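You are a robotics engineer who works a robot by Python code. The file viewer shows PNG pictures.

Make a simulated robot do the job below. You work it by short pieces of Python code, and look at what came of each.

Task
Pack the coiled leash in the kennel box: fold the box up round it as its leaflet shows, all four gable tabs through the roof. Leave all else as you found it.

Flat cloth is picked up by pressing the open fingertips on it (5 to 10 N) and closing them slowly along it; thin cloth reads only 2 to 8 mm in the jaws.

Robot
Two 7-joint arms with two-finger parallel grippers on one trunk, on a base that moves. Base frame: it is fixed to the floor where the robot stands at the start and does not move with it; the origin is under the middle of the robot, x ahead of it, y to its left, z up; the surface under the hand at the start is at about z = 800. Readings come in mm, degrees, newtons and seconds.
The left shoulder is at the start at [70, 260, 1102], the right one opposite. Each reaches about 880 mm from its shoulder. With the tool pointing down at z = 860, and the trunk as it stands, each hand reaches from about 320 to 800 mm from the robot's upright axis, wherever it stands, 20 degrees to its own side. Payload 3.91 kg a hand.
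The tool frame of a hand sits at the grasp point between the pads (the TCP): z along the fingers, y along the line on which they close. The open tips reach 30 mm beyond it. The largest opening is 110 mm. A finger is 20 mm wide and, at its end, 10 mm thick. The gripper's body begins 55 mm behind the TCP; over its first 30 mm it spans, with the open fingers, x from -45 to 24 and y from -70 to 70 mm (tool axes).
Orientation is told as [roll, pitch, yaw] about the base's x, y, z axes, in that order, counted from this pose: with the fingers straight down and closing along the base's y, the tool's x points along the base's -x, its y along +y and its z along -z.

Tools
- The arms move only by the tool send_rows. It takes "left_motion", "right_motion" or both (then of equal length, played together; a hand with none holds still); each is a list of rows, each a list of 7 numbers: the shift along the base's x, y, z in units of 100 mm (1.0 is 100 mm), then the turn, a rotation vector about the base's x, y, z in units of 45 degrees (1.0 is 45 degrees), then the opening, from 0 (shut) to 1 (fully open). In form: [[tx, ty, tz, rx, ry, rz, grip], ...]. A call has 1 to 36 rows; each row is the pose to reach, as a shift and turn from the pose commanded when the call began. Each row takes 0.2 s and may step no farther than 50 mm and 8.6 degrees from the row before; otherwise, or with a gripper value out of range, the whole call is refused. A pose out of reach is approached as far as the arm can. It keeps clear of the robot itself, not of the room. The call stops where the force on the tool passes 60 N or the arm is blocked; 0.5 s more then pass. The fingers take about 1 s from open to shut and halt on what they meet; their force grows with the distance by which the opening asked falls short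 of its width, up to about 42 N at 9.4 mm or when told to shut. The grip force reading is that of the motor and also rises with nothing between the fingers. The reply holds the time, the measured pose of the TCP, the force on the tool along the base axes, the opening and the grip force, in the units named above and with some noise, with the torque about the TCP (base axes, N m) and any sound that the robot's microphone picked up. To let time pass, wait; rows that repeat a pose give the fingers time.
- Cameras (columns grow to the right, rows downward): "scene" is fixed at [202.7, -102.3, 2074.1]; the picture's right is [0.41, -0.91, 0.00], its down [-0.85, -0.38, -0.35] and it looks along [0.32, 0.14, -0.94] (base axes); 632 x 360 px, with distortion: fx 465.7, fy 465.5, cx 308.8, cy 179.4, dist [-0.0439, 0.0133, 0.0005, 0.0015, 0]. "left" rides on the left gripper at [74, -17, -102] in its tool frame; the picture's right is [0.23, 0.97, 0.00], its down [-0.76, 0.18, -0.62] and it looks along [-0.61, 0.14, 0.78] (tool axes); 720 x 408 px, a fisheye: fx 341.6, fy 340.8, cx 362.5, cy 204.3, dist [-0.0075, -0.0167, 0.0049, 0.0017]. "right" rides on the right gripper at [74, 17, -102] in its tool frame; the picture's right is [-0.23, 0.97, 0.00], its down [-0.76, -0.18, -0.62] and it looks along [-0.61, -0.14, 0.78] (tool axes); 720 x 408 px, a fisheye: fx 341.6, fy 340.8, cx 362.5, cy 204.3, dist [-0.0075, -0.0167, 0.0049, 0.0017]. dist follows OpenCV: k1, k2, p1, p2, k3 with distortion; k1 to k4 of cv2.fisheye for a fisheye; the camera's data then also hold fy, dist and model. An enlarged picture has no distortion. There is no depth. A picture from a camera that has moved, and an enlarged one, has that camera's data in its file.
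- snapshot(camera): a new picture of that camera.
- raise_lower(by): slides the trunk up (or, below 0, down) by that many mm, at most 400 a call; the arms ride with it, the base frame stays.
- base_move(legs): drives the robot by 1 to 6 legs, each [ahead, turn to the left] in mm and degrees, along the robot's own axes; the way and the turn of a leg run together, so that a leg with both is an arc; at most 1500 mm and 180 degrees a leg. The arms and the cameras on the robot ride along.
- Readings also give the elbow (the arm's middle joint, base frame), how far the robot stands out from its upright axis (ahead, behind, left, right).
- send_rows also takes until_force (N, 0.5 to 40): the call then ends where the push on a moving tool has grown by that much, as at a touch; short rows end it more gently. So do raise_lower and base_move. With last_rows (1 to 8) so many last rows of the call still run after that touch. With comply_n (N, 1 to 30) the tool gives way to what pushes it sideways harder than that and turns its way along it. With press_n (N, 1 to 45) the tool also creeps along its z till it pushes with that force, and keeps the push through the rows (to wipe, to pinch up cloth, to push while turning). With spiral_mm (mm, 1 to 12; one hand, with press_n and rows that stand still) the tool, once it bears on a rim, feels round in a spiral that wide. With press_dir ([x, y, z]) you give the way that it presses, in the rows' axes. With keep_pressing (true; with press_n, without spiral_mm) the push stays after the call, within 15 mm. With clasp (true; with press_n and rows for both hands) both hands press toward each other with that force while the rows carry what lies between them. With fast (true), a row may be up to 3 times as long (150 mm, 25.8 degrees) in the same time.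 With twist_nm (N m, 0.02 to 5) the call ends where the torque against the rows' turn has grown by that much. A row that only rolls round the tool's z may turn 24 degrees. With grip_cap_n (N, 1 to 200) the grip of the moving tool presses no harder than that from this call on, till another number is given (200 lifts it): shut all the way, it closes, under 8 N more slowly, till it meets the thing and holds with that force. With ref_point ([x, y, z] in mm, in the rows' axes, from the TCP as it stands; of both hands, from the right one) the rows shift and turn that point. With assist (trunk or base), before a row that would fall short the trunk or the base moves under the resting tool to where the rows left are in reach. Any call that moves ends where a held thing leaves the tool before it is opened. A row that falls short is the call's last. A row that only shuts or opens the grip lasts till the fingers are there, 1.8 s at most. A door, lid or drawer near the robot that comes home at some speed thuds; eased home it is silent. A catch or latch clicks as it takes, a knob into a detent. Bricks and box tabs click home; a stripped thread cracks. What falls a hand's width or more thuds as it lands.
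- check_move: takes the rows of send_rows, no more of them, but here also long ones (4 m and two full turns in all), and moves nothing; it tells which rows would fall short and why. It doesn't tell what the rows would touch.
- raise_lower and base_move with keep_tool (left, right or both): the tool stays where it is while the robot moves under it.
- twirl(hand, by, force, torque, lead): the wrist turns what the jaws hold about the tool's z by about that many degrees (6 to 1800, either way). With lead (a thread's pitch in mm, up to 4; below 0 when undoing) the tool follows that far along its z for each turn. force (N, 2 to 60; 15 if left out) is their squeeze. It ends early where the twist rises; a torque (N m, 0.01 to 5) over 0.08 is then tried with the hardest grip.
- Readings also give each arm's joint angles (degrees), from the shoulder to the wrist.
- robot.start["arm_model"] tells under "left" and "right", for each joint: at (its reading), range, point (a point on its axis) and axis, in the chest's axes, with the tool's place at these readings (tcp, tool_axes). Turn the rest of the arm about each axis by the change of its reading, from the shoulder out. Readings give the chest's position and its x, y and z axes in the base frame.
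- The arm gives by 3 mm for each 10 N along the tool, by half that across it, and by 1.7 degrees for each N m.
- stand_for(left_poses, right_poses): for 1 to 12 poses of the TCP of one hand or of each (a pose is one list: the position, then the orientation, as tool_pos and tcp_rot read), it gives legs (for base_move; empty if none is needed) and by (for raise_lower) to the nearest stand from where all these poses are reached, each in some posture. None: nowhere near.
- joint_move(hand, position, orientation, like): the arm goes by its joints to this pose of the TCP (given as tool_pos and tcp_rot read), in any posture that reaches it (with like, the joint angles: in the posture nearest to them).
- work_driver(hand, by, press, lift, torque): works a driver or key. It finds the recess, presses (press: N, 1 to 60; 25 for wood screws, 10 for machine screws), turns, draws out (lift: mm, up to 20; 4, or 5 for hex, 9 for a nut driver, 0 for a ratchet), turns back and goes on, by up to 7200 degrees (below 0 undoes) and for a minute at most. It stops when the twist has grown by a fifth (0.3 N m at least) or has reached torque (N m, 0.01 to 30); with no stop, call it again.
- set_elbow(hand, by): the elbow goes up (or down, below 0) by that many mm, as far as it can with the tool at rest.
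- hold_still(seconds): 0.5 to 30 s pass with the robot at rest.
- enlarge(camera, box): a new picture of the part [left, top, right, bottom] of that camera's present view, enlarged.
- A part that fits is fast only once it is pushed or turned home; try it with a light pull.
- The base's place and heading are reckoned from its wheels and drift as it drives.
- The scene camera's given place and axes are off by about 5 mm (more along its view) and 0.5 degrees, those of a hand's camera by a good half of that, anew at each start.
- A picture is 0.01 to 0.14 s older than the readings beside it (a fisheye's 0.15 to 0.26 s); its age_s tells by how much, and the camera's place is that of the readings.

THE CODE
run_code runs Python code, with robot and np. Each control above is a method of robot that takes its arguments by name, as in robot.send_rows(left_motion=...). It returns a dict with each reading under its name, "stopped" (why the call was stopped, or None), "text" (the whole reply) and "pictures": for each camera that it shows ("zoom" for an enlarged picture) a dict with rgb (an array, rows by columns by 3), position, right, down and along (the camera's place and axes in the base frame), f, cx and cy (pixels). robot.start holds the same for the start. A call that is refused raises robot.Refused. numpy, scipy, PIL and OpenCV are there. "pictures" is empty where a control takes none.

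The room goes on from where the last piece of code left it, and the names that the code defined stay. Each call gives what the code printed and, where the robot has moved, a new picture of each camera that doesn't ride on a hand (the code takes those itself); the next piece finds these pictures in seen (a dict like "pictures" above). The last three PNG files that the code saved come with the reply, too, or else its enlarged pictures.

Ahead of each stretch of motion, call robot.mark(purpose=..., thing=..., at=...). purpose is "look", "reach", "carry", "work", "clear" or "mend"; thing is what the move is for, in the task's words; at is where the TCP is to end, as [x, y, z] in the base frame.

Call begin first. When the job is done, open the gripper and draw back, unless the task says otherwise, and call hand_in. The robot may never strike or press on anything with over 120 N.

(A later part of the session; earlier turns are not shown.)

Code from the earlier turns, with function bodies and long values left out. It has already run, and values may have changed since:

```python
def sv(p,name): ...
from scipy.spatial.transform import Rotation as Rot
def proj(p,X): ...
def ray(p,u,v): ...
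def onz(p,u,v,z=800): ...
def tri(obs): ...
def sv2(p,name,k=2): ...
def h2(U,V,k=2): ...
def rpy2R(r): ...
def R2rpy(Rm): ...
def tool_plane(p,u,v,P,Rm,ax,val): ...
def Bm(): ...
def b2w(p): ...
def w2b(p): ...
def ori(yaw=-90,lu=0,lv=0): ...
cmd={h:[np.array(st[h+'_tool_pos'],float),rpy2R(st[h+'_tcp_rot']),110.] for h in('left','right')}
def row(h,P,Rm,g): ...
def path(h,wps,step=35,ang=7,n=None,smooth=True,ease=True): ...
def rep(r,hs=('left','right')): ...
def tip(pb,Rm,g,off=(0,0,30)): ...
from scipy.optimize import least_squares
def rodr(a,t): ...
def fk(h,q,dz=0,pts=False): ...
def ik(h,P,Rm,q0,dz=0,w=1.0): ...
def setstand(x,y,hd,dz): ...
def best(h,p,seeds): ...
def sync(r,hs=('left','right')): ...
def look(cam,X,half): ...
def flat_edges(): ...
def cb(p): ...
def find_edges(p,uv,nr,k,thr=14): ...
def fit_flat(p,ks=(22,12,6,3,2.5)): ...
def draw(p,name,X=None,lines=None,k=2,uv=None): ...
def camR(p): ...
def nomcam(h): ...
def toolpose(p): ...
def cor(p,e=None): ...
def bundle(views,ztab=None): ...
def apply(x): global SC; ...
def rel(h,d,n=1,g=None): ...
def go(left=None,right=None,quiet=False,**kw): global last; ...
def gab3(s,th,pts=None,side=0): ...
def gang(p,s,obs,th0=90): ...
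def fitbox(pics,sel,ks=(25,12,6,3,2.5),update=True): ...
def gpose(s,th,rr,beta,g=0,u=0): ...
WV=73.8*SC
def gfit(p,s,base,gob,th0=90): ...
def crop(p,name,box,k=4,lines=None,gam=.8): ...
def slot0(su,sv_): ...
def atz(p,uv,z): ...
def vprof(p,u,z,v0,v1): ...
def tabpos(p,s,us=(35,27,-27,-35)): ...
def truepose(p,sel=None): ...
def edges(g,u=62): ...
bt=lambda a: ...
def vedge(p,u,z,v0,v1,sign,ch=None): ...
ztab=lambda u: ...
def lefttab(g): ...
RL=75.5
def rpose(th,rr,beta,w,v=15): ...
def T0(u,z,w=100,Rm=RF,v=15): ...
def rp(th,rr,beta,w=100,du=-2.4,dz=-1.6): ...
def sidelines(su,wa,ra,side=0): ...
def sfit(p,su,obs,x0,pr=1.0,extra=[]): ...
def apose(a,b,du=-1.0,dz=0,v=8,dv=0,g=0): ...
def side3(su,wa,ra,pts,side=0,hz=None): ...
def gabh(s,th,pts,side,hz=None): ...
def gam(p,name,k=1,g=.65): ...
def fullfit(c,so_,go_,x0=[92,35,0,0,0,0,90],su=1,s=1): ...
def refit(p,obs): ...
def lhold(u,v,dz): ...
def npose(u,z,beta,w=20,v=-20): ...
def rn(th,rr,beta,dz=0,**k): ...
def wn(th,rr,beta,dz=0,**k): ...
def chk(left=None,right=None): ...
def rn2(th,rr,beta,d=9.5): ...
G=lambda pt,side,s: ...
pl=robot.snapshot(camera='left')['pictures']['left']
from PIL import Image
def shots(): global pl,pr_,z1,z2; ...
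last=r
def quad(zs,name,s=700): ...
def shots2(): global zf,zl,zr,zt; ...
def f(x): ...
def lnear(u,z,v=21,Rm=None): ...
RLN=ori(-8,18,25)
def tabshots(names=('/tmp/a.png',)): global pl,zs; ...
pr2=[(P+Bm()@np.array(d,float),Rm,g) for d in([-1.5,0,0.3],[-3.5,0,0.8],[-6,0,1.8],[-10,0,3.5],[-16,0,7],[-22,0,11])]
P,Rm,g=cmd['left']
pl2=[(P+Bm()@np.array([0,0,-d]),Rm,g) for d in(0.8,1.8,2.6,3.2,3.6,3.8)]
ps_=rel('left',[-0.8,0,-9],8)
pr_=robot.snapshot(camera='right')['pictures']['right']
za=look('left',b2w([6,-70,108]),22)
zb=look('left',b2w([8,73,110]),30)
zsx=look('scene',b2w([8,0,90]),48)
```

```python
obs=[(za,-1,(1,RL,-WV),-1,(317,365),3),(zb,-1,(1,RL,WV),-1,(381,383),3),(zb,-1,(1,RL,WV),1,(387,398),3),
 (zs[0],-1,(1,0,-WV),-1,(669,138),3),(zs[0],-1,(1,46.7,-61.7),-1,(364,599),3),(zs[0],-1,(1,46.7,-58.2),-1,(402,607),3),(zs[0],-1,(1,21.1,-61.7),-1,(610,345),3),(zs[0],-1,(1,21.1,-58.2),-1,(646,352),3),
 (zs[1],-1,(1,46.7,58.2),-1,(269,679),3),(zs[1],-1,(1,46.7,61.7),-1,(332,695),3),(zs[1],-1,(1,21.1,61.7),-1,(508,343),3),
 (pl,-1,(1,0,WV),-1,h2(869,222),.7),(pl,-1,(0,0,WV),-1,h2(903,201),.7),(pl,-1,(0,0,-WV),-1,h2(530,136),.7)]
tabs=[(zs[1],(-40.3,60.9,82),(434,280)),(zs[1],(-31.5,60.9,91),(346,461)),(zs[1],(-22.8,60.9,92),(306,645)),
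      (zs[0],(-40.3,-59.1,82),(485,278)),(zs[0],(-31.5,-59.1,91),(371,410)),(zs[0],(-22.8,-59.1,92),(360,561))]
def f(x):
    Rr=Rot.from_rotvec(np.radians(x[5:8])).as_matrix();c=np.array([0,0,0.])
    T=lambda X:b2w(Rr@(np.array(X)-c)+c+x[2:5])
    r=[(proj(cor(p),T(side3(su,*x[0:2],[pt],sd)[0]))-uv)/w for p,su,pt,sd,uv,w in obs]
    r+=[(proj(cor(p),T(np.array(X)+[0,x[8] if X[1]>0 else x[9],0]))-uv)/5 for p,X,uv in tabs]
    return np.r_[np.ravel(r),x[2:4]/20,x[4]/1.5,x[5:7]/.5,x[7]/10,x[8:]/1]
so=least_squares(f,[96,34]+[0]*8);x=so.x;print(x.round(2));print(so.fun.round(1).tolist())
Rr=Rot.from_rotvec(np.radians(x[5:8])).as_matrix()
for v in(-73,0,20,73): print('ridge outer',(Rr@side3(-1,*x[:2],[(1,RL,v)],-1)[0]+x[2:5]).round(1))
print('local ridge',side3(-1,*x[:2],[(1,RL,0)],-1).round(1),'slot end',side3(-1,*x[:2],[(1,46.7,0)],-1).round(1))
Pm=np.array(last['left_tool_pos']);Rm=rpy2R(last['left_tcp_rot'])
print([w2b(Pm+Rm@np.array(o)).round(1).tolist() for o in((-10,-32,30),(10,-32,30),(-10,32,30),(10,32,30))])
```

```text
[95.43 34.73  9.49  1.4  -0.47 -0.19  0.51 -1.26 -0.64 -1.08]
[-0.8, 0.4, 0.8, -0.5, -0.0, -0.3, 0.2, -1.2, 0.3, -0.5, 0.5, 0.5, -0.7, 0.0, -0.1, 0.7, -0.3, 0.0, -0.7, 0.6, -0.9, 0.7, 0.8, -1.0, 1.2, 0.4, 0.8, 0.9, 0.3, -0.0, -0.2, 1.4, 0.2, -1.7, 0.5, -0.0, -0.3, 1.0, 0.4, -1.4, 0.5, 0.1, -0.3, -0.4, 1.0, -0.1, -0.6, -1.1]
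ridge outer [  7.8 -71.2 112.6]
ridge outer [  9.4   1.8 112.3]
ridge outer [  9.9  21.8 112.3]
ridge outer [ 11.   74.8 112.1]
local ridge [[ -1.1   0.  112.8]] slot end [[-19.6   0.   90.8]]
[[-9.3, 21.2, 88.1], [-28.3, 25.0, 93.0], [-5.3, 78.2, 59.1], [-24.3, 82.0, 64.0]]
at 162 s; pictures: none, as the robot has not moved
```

```python
ps_=path('left',[lnear(-7,104,21,RLN),lnear(6,120,21.5,RLN),lnear(18,119.5,22,RLN),lnear(19,113.5,22,RLN)],n=6)
for p in ps_: print([w2b(p[0]+p[1]@np.array(o)).round(1).tolist() for o in((-10,-32,30),(10,-32,30))])
if chk(left=ps_):
    robot.mark(purpose='reach',thing='ridge of the kennel box roof',at=ps_[-1][0].tolist())
    go(left=ps_)
    ps_=rel('left',[-1,0,-13],10)
    if chk(left=ps_):
        robot.mark(purpose='work',thing='ridge of the kennel box roof',at=ps_[-1][0].tolist())
        go(left=ps_,until_force=6)
def tabshots():
    global zs,pl
    zs=[look('left',b2w([-19,-59,87]),24),look('left',b2w([-16,62,87]),32)]
    quad(zs,'/tmp/a.png',720)
    quad([look('left',b2w([11,74,108]),32),look('left',b2w([38,61,87]),30)],'/tmp/b.png',720)
    pl=robot.snapshot(camera='left')['pictures']['left'];gam(pl,'/tmp/l.png',2,.8)
tabshots()
```

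```text
[[-7.9, 21.0, 95.2], [-27.0, 24.8, 99.9]]
[[-7.0, 21.0, 104.2], [-26.0, 24.9, 109.0]]
[[-1.7, 21.2, 115.0], [-20.7, 25.0, 119.7]]
[[7.1, 21.5, 120.0], [-11.9, 25.4, 124.8]]
[[17.5, 22.0, 119.6], [-1.5, 25.8, 124.4]]
[[19.0, 22.0, 113.5], [-0.0, 25.8, 118.3]]
every row is in reach
t 163.7 stopped: None
  left tcp [ 21.6  64.8 126.8] tip [ 12.5  52.3 101.1] err [ 1.1 -0.1 -0.4] [0.1 0.4 0.1] F [-0.4 -0.2 -0.6] w 62.7 0.0 J [ 108   35 -108  101  -58   36  164]
  right tcp [-90.  -20.5  87.5] tip [-79.4 -20.6  59.4] err [-0.9 -0.5  3.7] [-0.1 -0.6 -0.2] F [ 0.3 -0.4  0.8] w 18.7 0.1 J [ 122  -16 -111  117  -62   -3   34]
   ["left joints allow a turn about the tool's z of: [350.0, -10.0]"]
every row is in reach
t 165.9 stopped: stopped in row 8 (left hand): the force on the tool changed by as much as was asked; the commanded pose now lies on the row's line, as far along as the tool got
  left tcp [ 19.6  66.9 120.4] tip [10.4 54.3 94.7] err [-0.5  2.1  0. ] [-0.3  0.3 -0. ] F [0.4 0.  1.8] w 63.0 0.1 J [ 107   35 -108  102  -57   36  164]
  right tcp [-90.2 -20.6  87.5] tip [-79.7 -20.7  59.4] err [-1.2 -0.6  3.7] [-0.1 -0.6 -0.2] F [ 0.4 -0.6  0.1] w 18.7 0.2 J [ 122  -16 -111  117  -62   -3   34]
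   ["left joints allow a turn about the tool's z of: [350.0, -10.0]", "stopped in row 8 (left hand): the force on the tool changed by as much as was asked; the commanded pose now lies on the row's line, as far along as the tool got"]
at 166 s; pictures: scene, a.png, b.png, l.png
```

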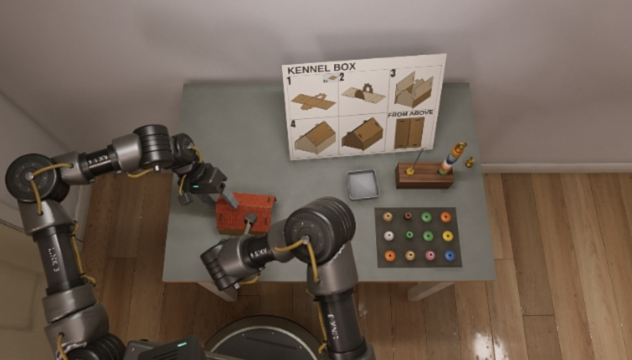

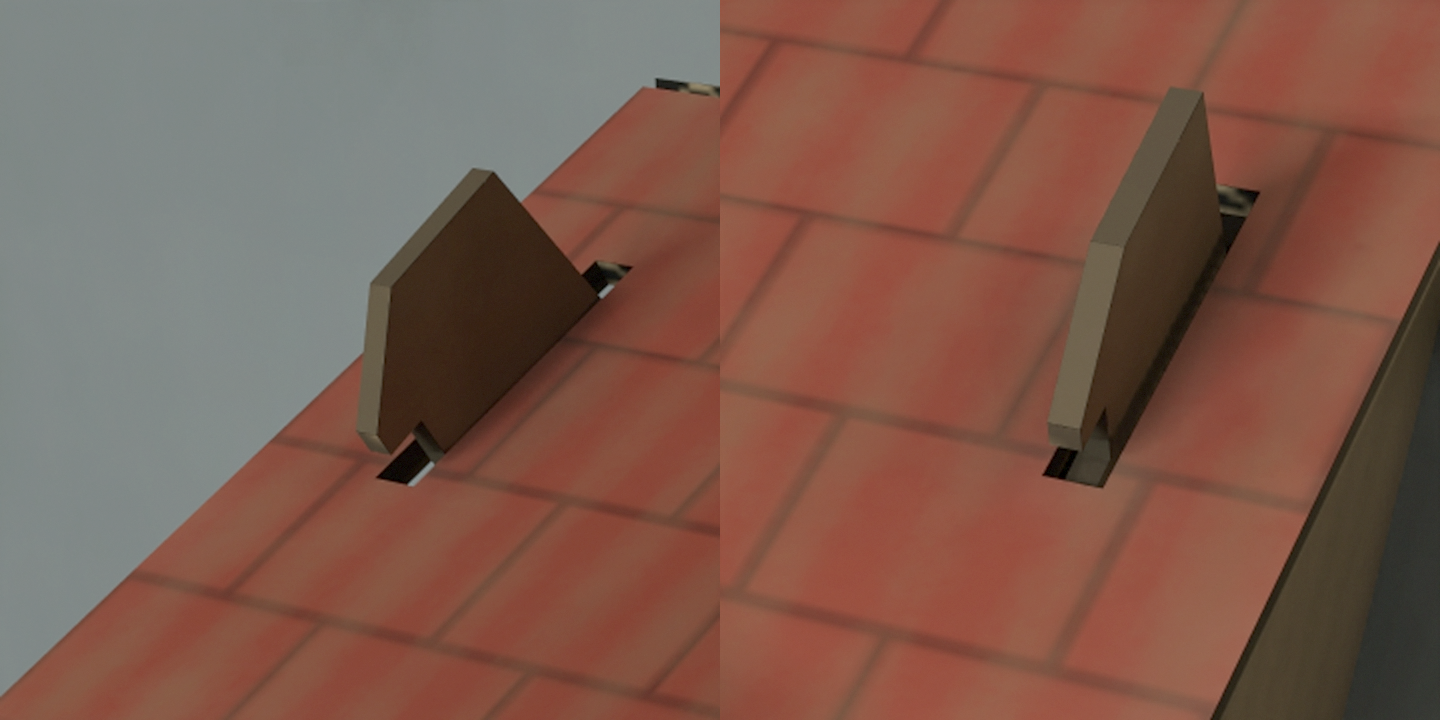

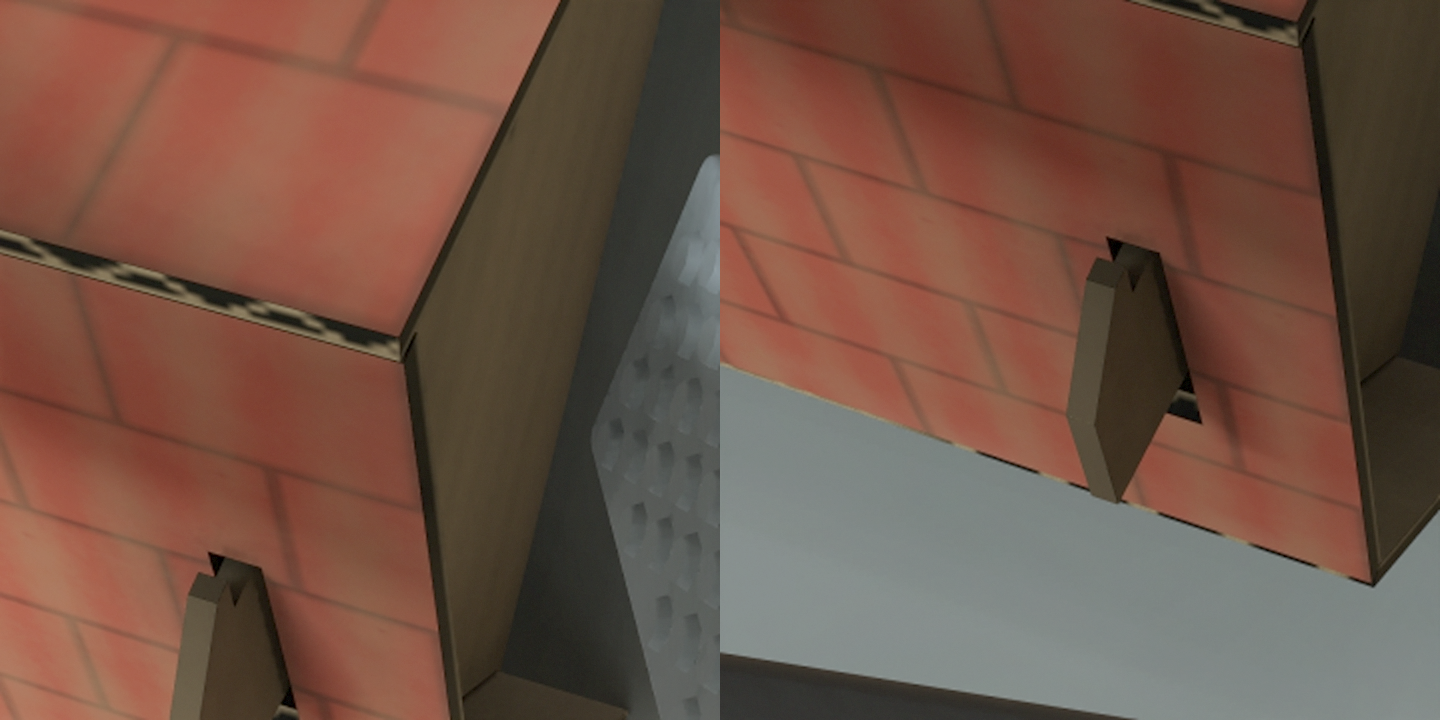

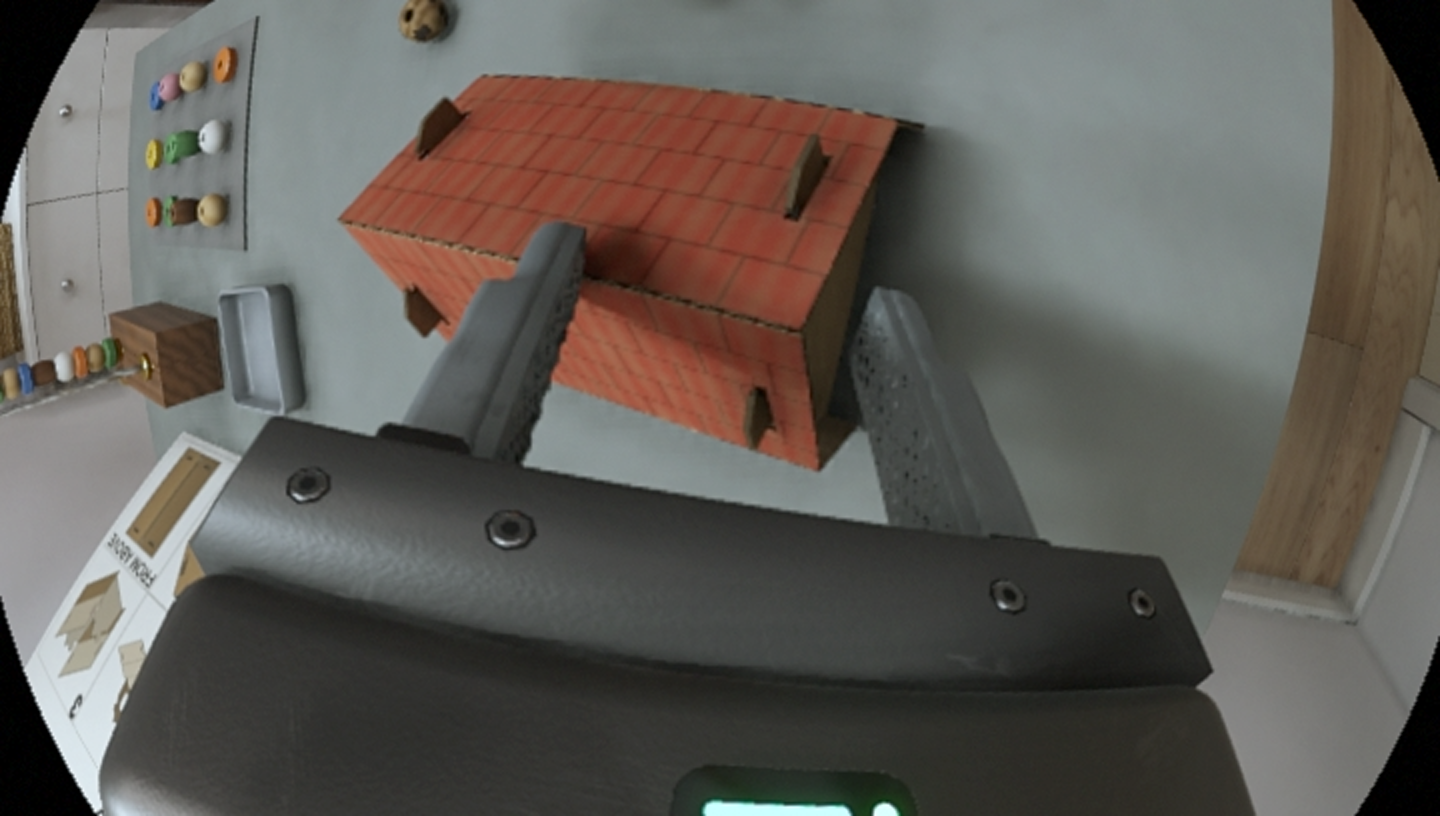

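```python
P,Rm,g=cmd['left']
ps_=[(P+Bm()@np.array([a,0,b]),Rm,g) for a,b in((-0.5,-1.3),(-1.3,-2.5),(-2.2,-3.5),(-3.1,-4.4),(-3.8,-5.1),(-4.2,-5.5))]
if chk(left=ps_):
    robot.mark(purpose='work',thing='near roof of the kennel box',at=ps_[-1][0].tolist())
    go(left=ps_)
tabshots()
```

```text
every row is in reach
t 167.3 stopped: None
  left tcp [ 17.5  66.3 121. ] tip [ 8.5 53.5 95.4] err [1.7 1.4 6.1] [-0.6  0.1  0.2] F [3.4 0.7 7.2] w 63.1 1.6 J [ 107   36 -107  102  -57   35  165]
  right tcp [-90.3 -20.6  87.6] tip [-79.8 -20.6  59.5] err [-1.3 -0.6  3.8] [-0.1 -0.6 -0.2] F [-1.3  0.4  0.1] w 18.7 0.1 J [ 122  -16 -111  117  -62   -3   34]
   ["left joints allow a turn about the tool's z of: [350.0, -10.0]"]
at 167 s; pictures: scene, a.png, b.png, l.png
```

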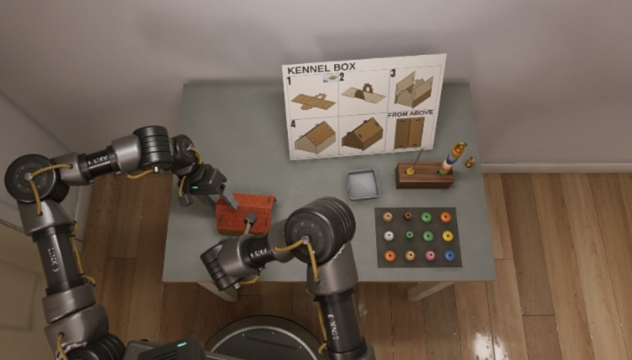

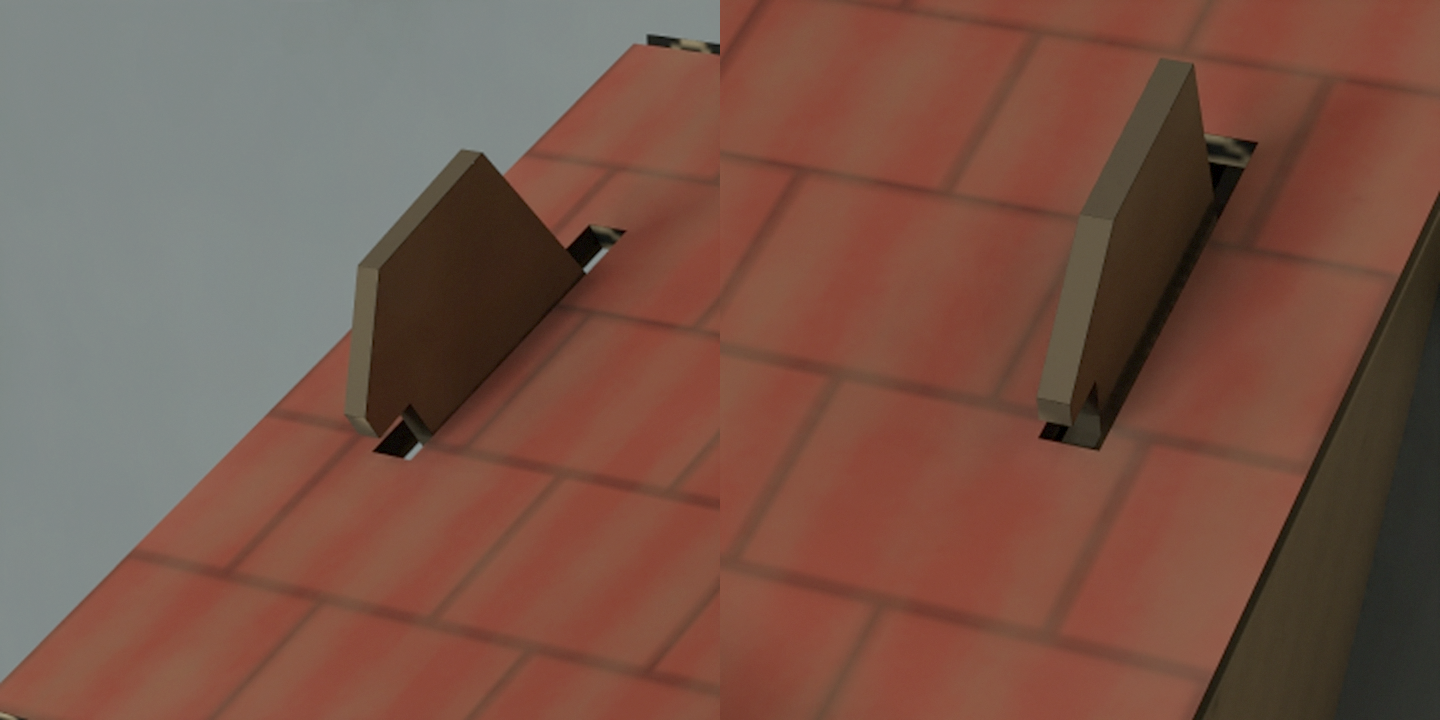

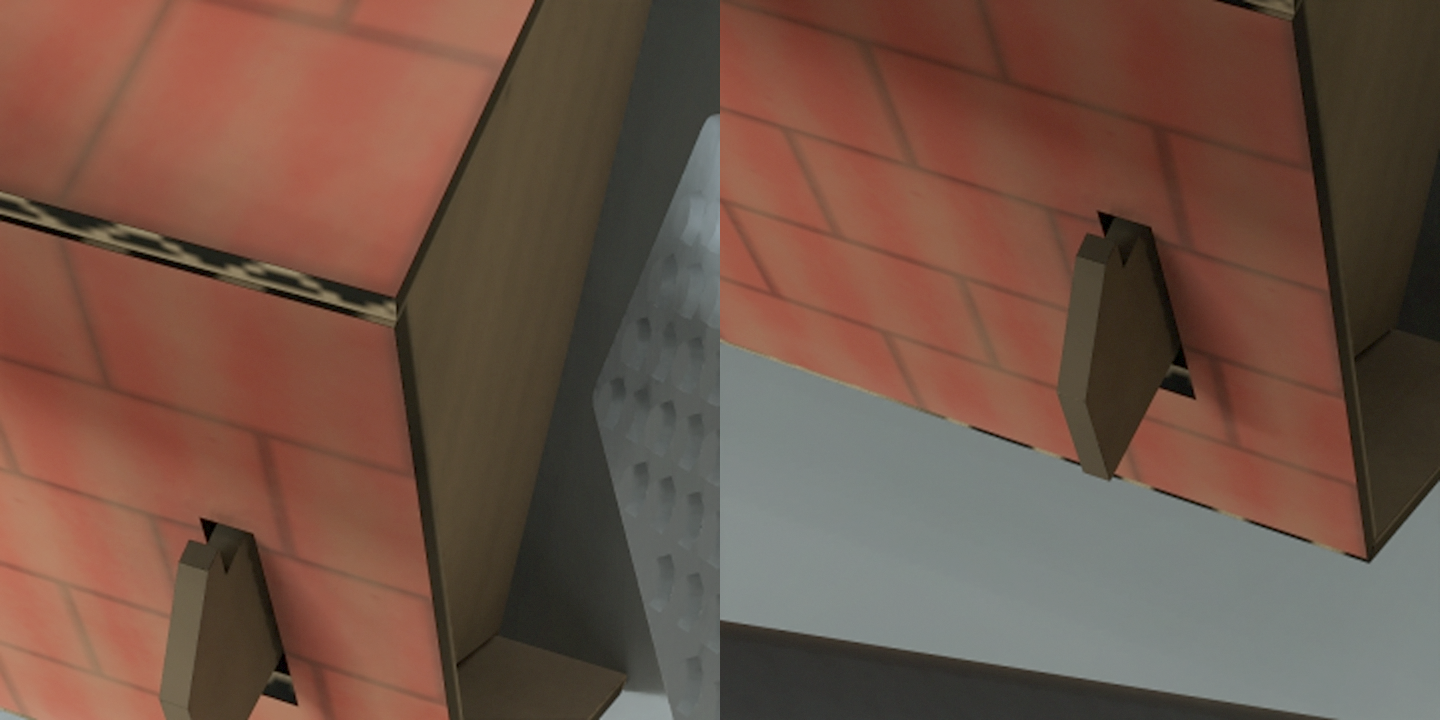

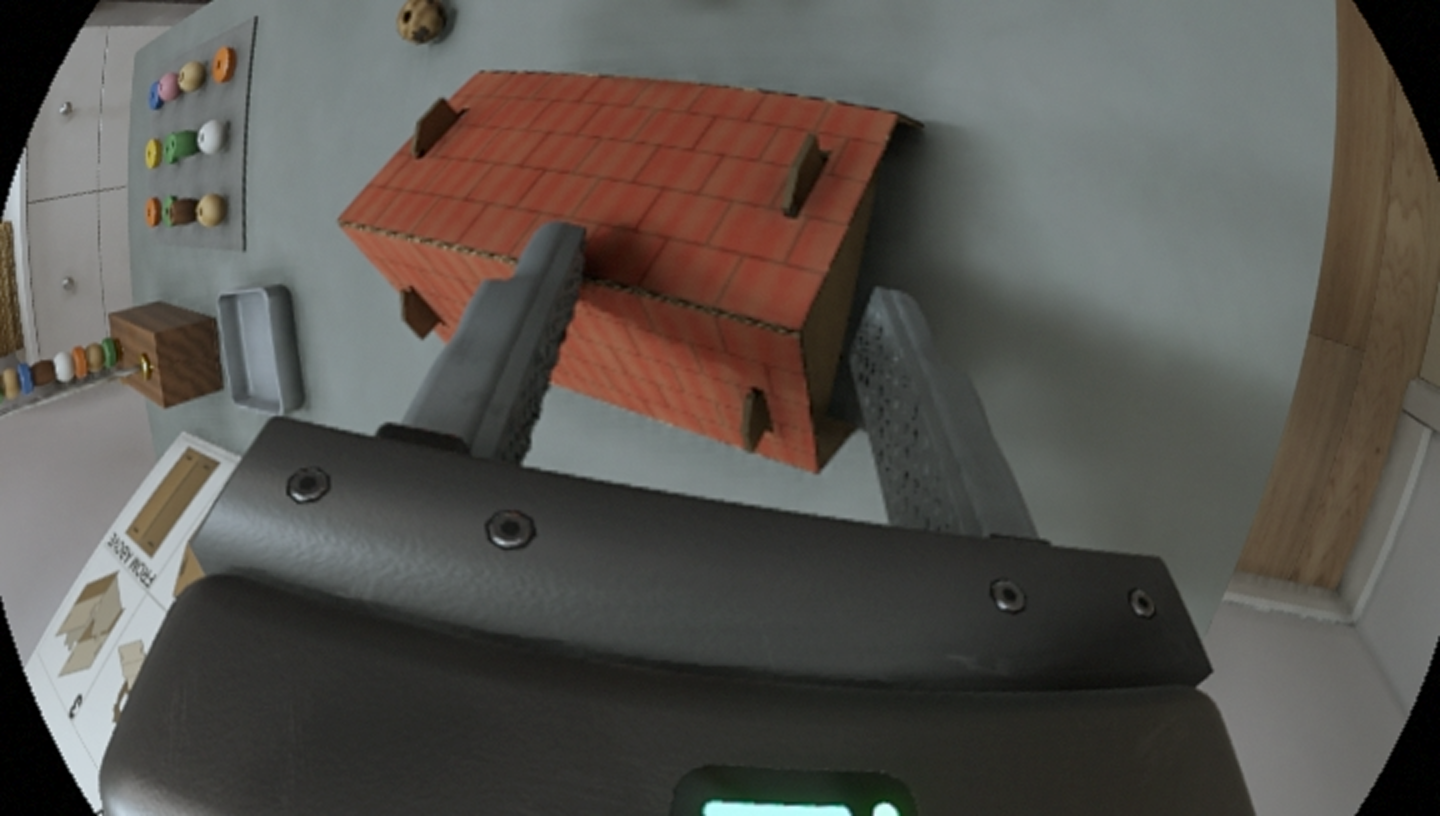

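```python
zb=look('left',b2w([11,74,108]),32);zf=look('left',b2w([38,61,87]),30)
pl['cam']='left';pl['base']={k:v for k,v in pl.items() if k not in('rgb','base')}
obs=[(zb,-1,(1,RL,WV),-1,(396,297),3),(zb,1,(1,RL,WV),-1,(394,326),3),
 (zs[0],-1,(1,0,-WV),-1,(635,43),3),(zs[0],-1,(1,46.7,-61.7),-1,(373,453),3),(zs[0],-1,(1,46.7,-58.2),-1,(411,460),3),(zs[0],-1,(1,21.1,-61.7),-1,(591,225),3),(zs[0],-1,(1,21.1,-58.2),-1,(627,230),3),
 (zs[1],-1,(1,46.7,58.2),-1,(319,439),3),(zs[1],-1,(1,46.7,61.7),-1,(380,450),3),(zs[1],-1,(1,21.1,61.7),-1,(538,142),3),
 (zf,1,(1,46.7,58.2),-1,(377,211),3),(zf,1,(1,46.7,61.7),-1,(431,227),3),(zf,1,(1,21.1,61.7),-1,(476,400),3),(zf,1,(1,0,WV),-1,(643,556),3),
 (pl,-1,(1,0,WV),-1,h2(896,115),.7),(pl,-1,(0,0,WV),-1,h2(924,125),.7),(pl,-1,(1,RL,-WV),-1,h2(338,220),.7)]
tabs=[(zs[1],0,-1,60.9,(473,64)),(zs[1],1,-1,60.9,(393,221)),(zs[1],2,-1,60.9,(350,403)),(zs[1],3,-1,60.9,(350,426)),
      (zs[0],0,-1,-59.1,(483,153)),(zs[0],1,-1,-59.1,(378,268)),(zs[0],2,-1,-59.1,(365,416)),(zs[0],3,-1,-59.1,(379,438)),
      (zf,0,1,60.9,(390,480)),(zf,1,1,60.9,(366,402)),(zf,2,1,60.9,(383,266)),(zf,3,1,60.9,(391,240))]
def f(x):
    Rr=Rot.from_rotvec(np.radians(x[7:10])).as_matrix()
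    T=lambda X:b2w(Rr@np.array(X)+x[4:7]);tt=np.array([[40.3,82],[31.5,91],[22.8,92],[21.2,90.6]])+x[12:20].reshape(4,2)
    r=[(proj(cor(p),T(side3(su,*(x[0:2] if su<0 else x[2:4]),[pt],sd)[0]))-uv)/w for p,su,pt,sd,uv,w in obs]
    r+=[(proj(cor(p),T([su*tt[i,0],v+(x[10] if v>0 else x[11]),tt[i,1]]))-uv)/3 for p,i,su,v,uv in tabs]
    return np.r_[np.ravel(r),x[4:6]/20,x[6]/3,x[7:9]/.7,x[9]/10,x[10:12]/1,x[12:20]/1]
so=least_squares(f,[94,37,94,37]+[0]*16);x=so.x;print(x.round(2));print(np.abs(so.fun).max().round(1))
tt=np.array([[40.3,82],[31.5,91],[22.8,92],[21.2,90.6]])+x[12:20].reshape(4,2)
for su,a in((-1,x[:2]),(1,x[2:4])):
    e=side3(1,*a,[(1,46.7,0)],-1)[0][[0,2]];b=np.radians(a.sum());d=np.array([np.cos(b),np.sin(b)]);n=np.array([np.sin(b),-np.cos(b)])
    print(su,'wall',a[0].round(1),'b',a.sum().round(1),'hook overlap',((tt[3]-e)@d).round(2),'hook above roof',((tt[3]-e)@n).round(2))
```

```text
[93.33 38.8  92.09 41.54  9.23  2.31 -1.1  -0.26  0.13 -0.83 -0.5  -0.48  0.3   0.45  0.55  0.15 -0.09  0.45  0.22  0.81]
2.1
-1 wall 93.3 b 132.1 hook overlap 0.42 hook above roof 1.77
1 wall 92.1 b 133.6 hook overlap 1.1 hook above roof 2.13
at 167 s; pictures: 652_zoom.png, 654_zoom.png
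```

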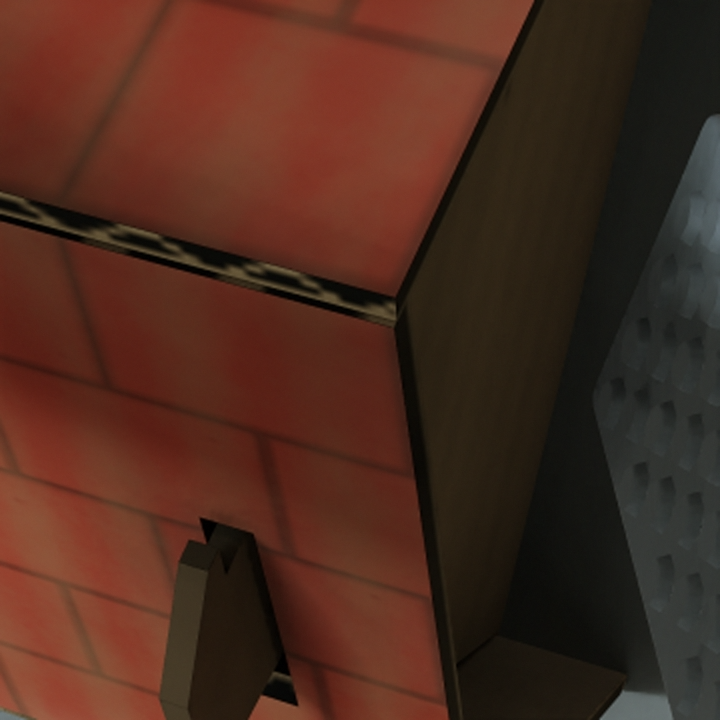

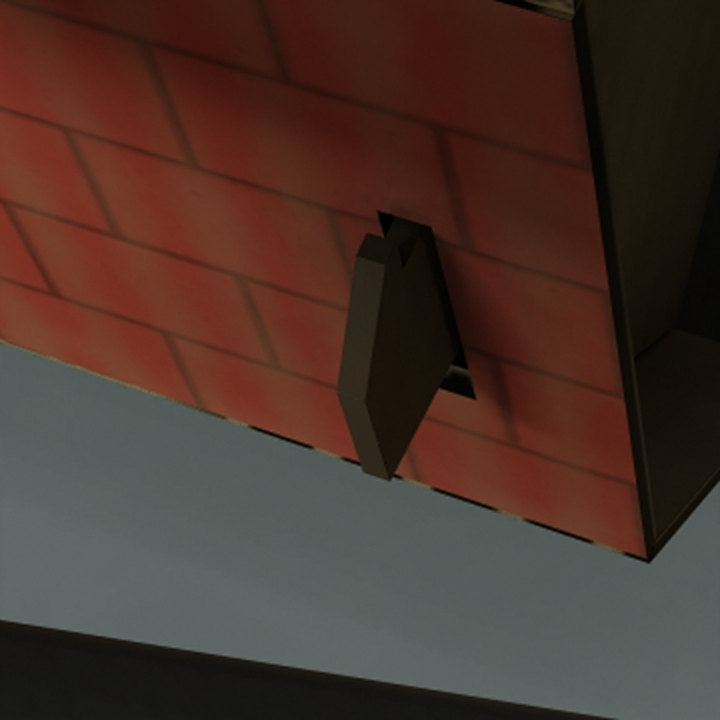

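```python
ps_=rel('left',[-2.4,0,-2.6],4)
if chk(left=ps_):
    robot.mark(purpose='work',thing='near roof of the kennel box',at=ps_[-1][0].tolist())
    go(left=ps_)
tabshots()
```

```text
every row is in reach
t 168.3 stopped: None
  left tcp [ 16.1  65.9 118.6] tip [ 7.2 52.8 93.1] err [2.6 1.  6.3] [-1.1 -0.1  0.3] F [ 4.   0.4 11.7] w 63.4 2.9 J [ 106   36 -107  103  -57   35  165]
  right tcp [-90.4 -20.7  87.6] tip [-79.9 -20.8  59.5] err [-1.3 -0.7  3.8] [-0.1 -0.6 -0.2] F [-0.7 -1.1  0.8] w 18.7 0.0 J [ 122  -16 -111  117  -62   -3   34]
   ["left joints allow a turn about the tool's z of: [350.0, -10.0]"]
at 168 s; pictures: scene, a.png, b.png, l.png
```

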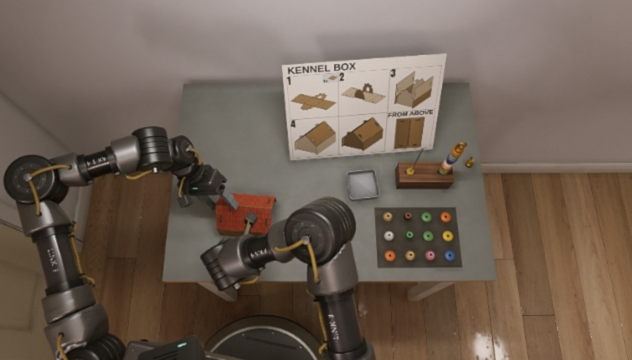

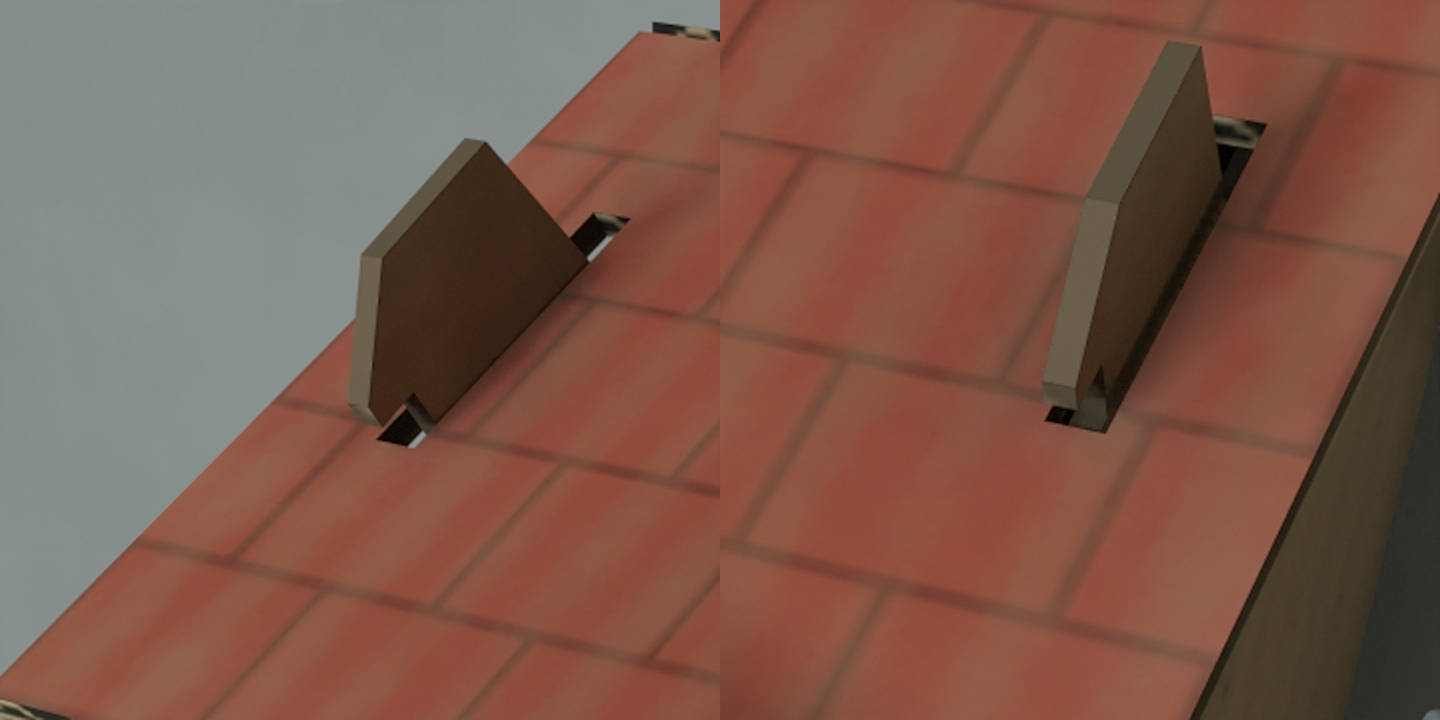

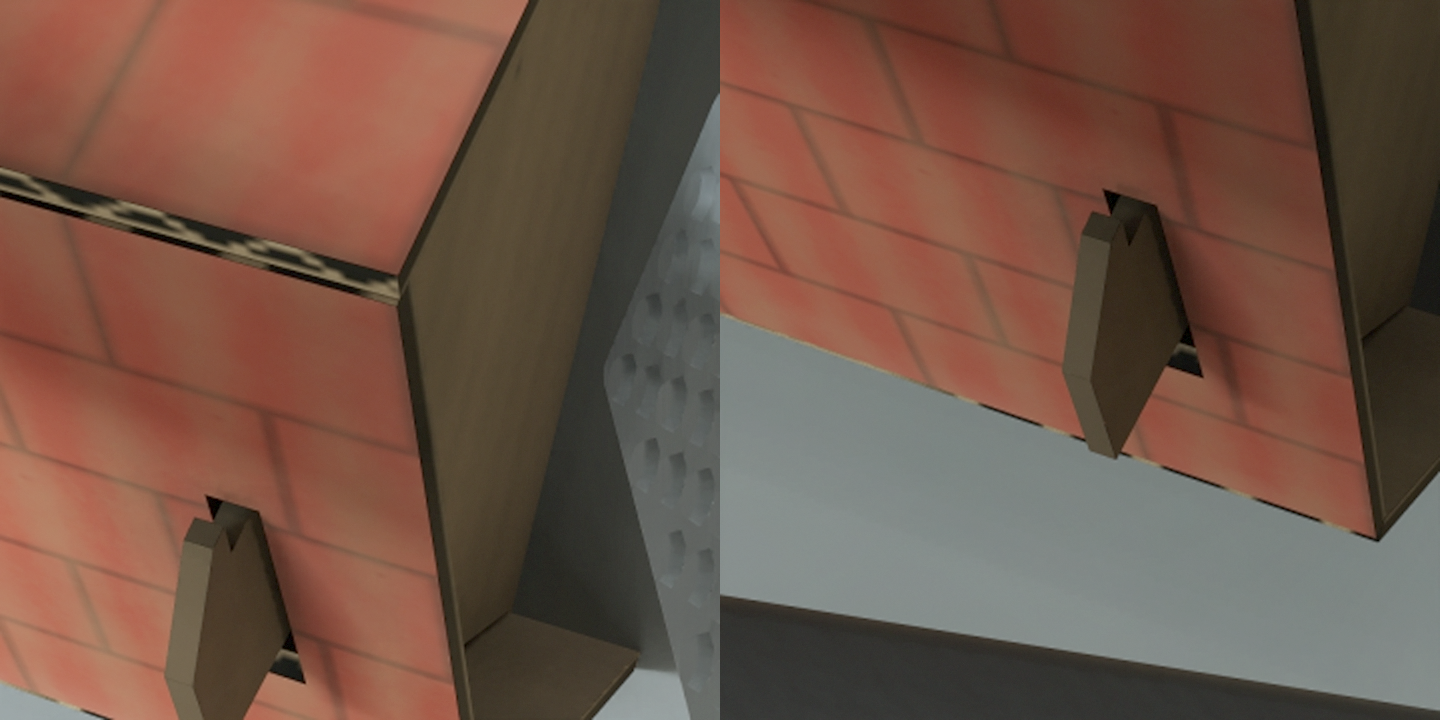

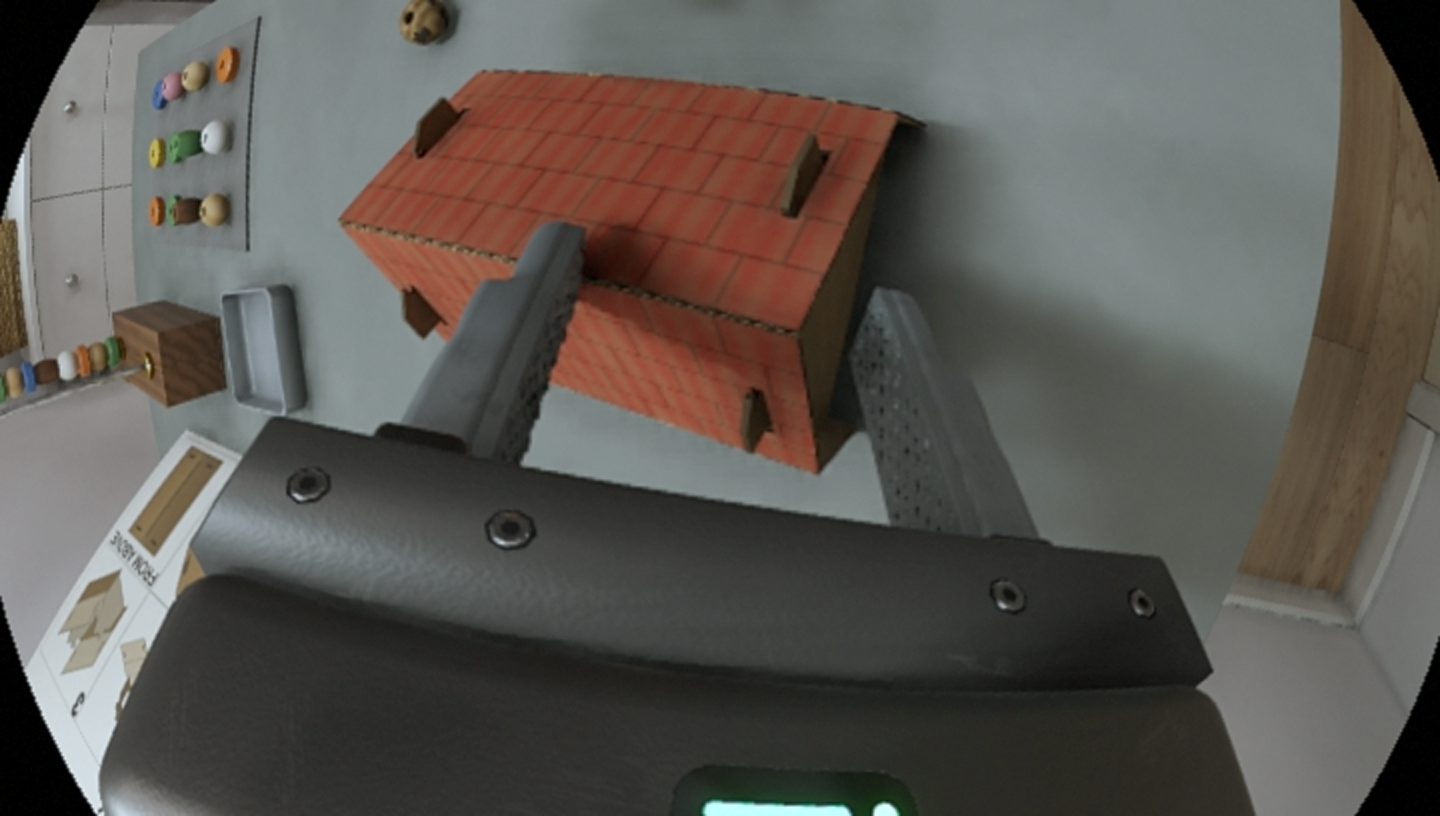

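```python
P,Rm,g=cmd['left']
pl2=path('left',[(P+Bm()@np.array([4,1,22.]),Rm,70),(P+Bm()@np.array([10,15,60.]),Rm,95),tip([30,115,190],ori(-8,12,22),110)],n=10)
pr2=path('right',[tip([-88,-50,100],ori(180,-18,0),50),tip([-80,-130,150],ori(180,-12,-4),100),tip([-50,-205,175],ori(180,-8,-8),110)],n=10)
if chk(left=pl2,right=pr2):
    robot.mark(purpose='clear',thing='kennel box',at=pl2[-1][0].tolist())
    go(left=pl2,right=pr2)
    za=look('left',b2w([8,2,75]),105);zb=look('right',b2w([8,-10,60]),115);zc=look('scene',b2w([8,0,70]),52)
    gam(za,'/tmp/l.png',1.4,.75);gam(zb,'/tmp/r.png',1.4,.7);gam(zc,'/tmp/s.png',1.6,.8)
```

```text
every row is in reach
t 171.0 stopped: None
  left tcp [ 34.9 125.7 217.2] tip [ 28.8 114.6 190. ] err [-1.2 -0.4  0. ] [ 0.  -0.1 -0.1] F [-0.8 -0.   0. ] w 109.8 0.0 J [ 122   40 -109  101  -68   43  158]
  right tcp [ -54.8 -208.9  207.6] tip [ -50.3 -204.6  178.2] err [-0.6  0.3  3.2] [ 0.1 -0.5  0. ] F [ 0.4 -0.7 -0.3] w 108.4 0.0 J [ 130   25 -110  122  -60   20    2]
   ["left joints allow a turn about the tool's z of: [340.0, -10.0]", "right joints allow a turn about the tool's z of: [170.0, -170.0]"]
at 171 s; pictures: scene, l.png, r.png, s.png
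```

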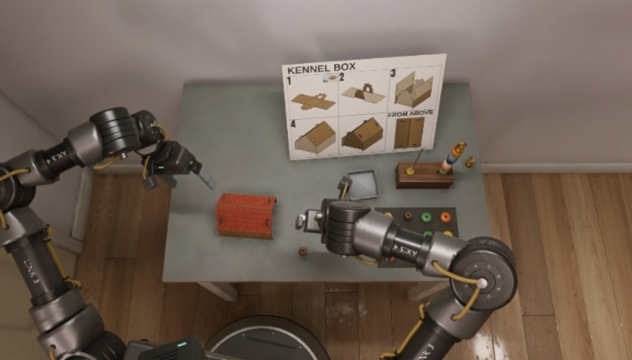

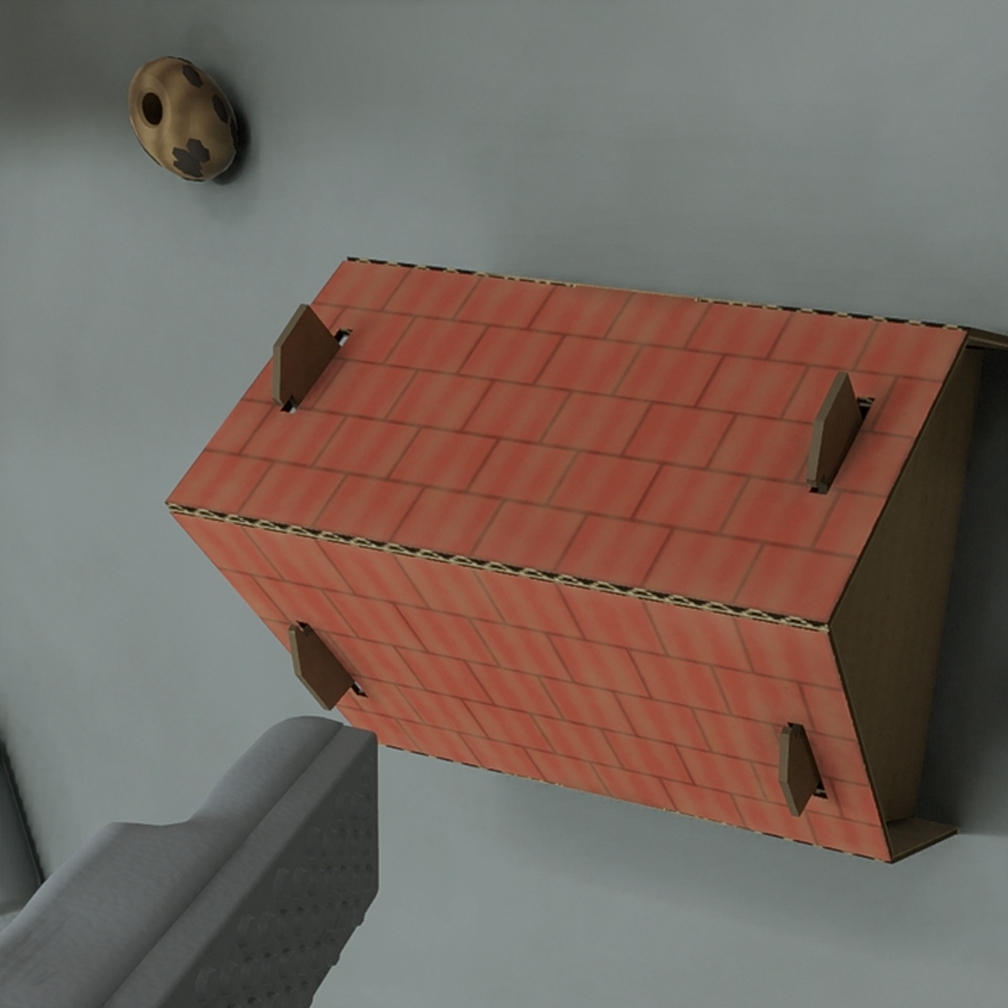

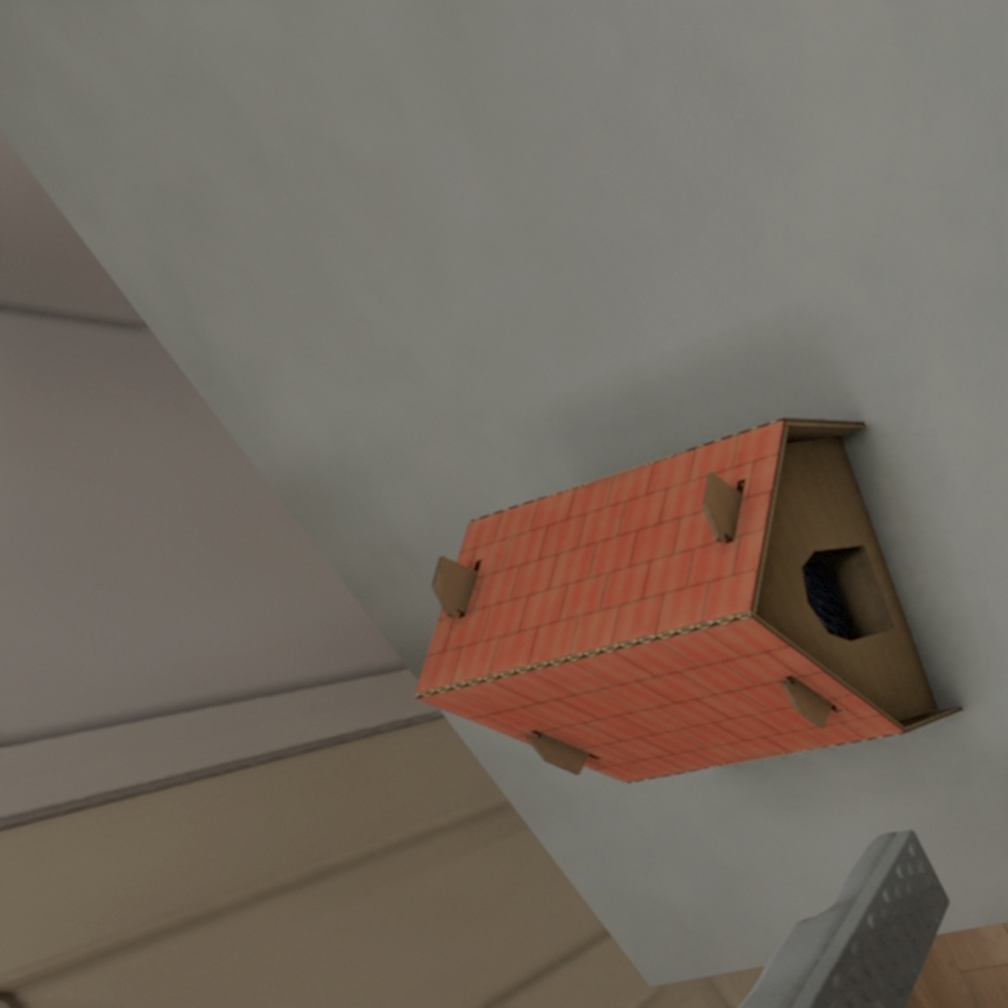

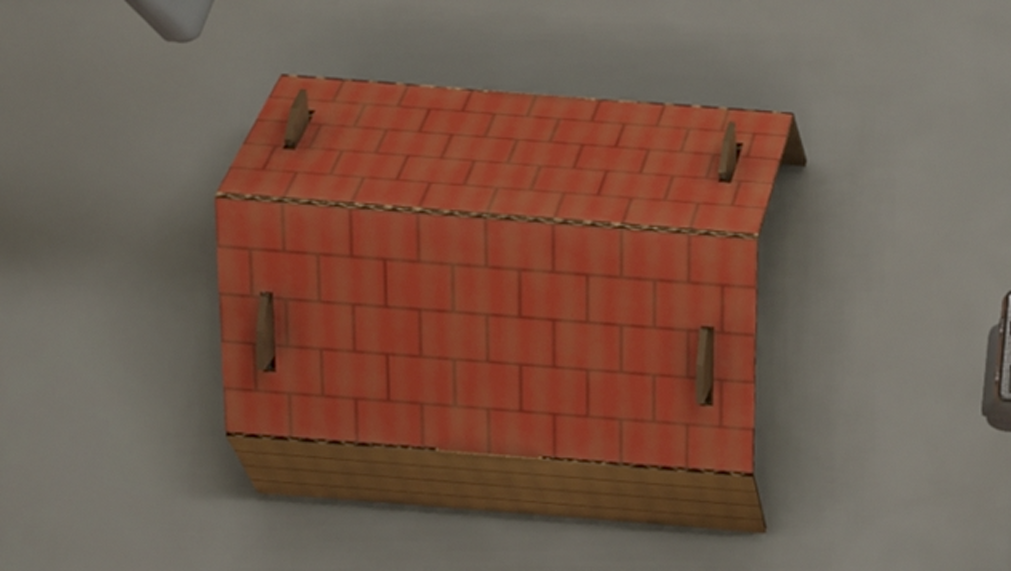

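```python
z0=zc
r=robot.hold_still(seconds=4);rep(r)
zc=look('scene',b2w([8,0,70]),52)
Image.fromarray(np.vstack([np.asarray(z0['rgb']),np.asarray(zc['rgb'])]).astype('uint8')).resize((948,1070),Image.LANCZOS).save('/tmp/a.png')
now=robot.snapshot(camera='scene')['pictures']['scene']
a=np.vstack([np.asarray(robot.start['pictures']['scene']['rgb'])[40:300,140:520],np.asarray(now['rgb'])[40:300,140:520]]).astype('uint8')
Image.fromarray(a).resize((950,1300),Image.LANCZOS).save('/tmp/b.png')
gam(robot.enlarge(camera='scene',box=[265,50,465,164])['pictures']['zoom'],'/tmp/c.png',2,1)
```

```text
t 175.0 stopped: None
  left tcp [ 34.9 125.4 217.1] tip [ 28.8 114.3 189.9] err [-1.2 -0.7 -0.1] [ 0.  -0.1 -0.1] F [-0.6 -1.1  0.1] w 109.8 0.0 J [ 122   40 -109  101  -68   43  158]
  right tcp [ -54.8 -208.7  207.6] tip [ -50.4 -204.6  178.2] err [-0.7  0.4  3.2] [ 0.  -0.5  0. ] F [-0.2 -0.3 -0.1] w 108.4 0.0 J [ 130   25 -110  122  -60   20    2]
at 175 s; pictures: scene, a.png, b.png, c.png
```

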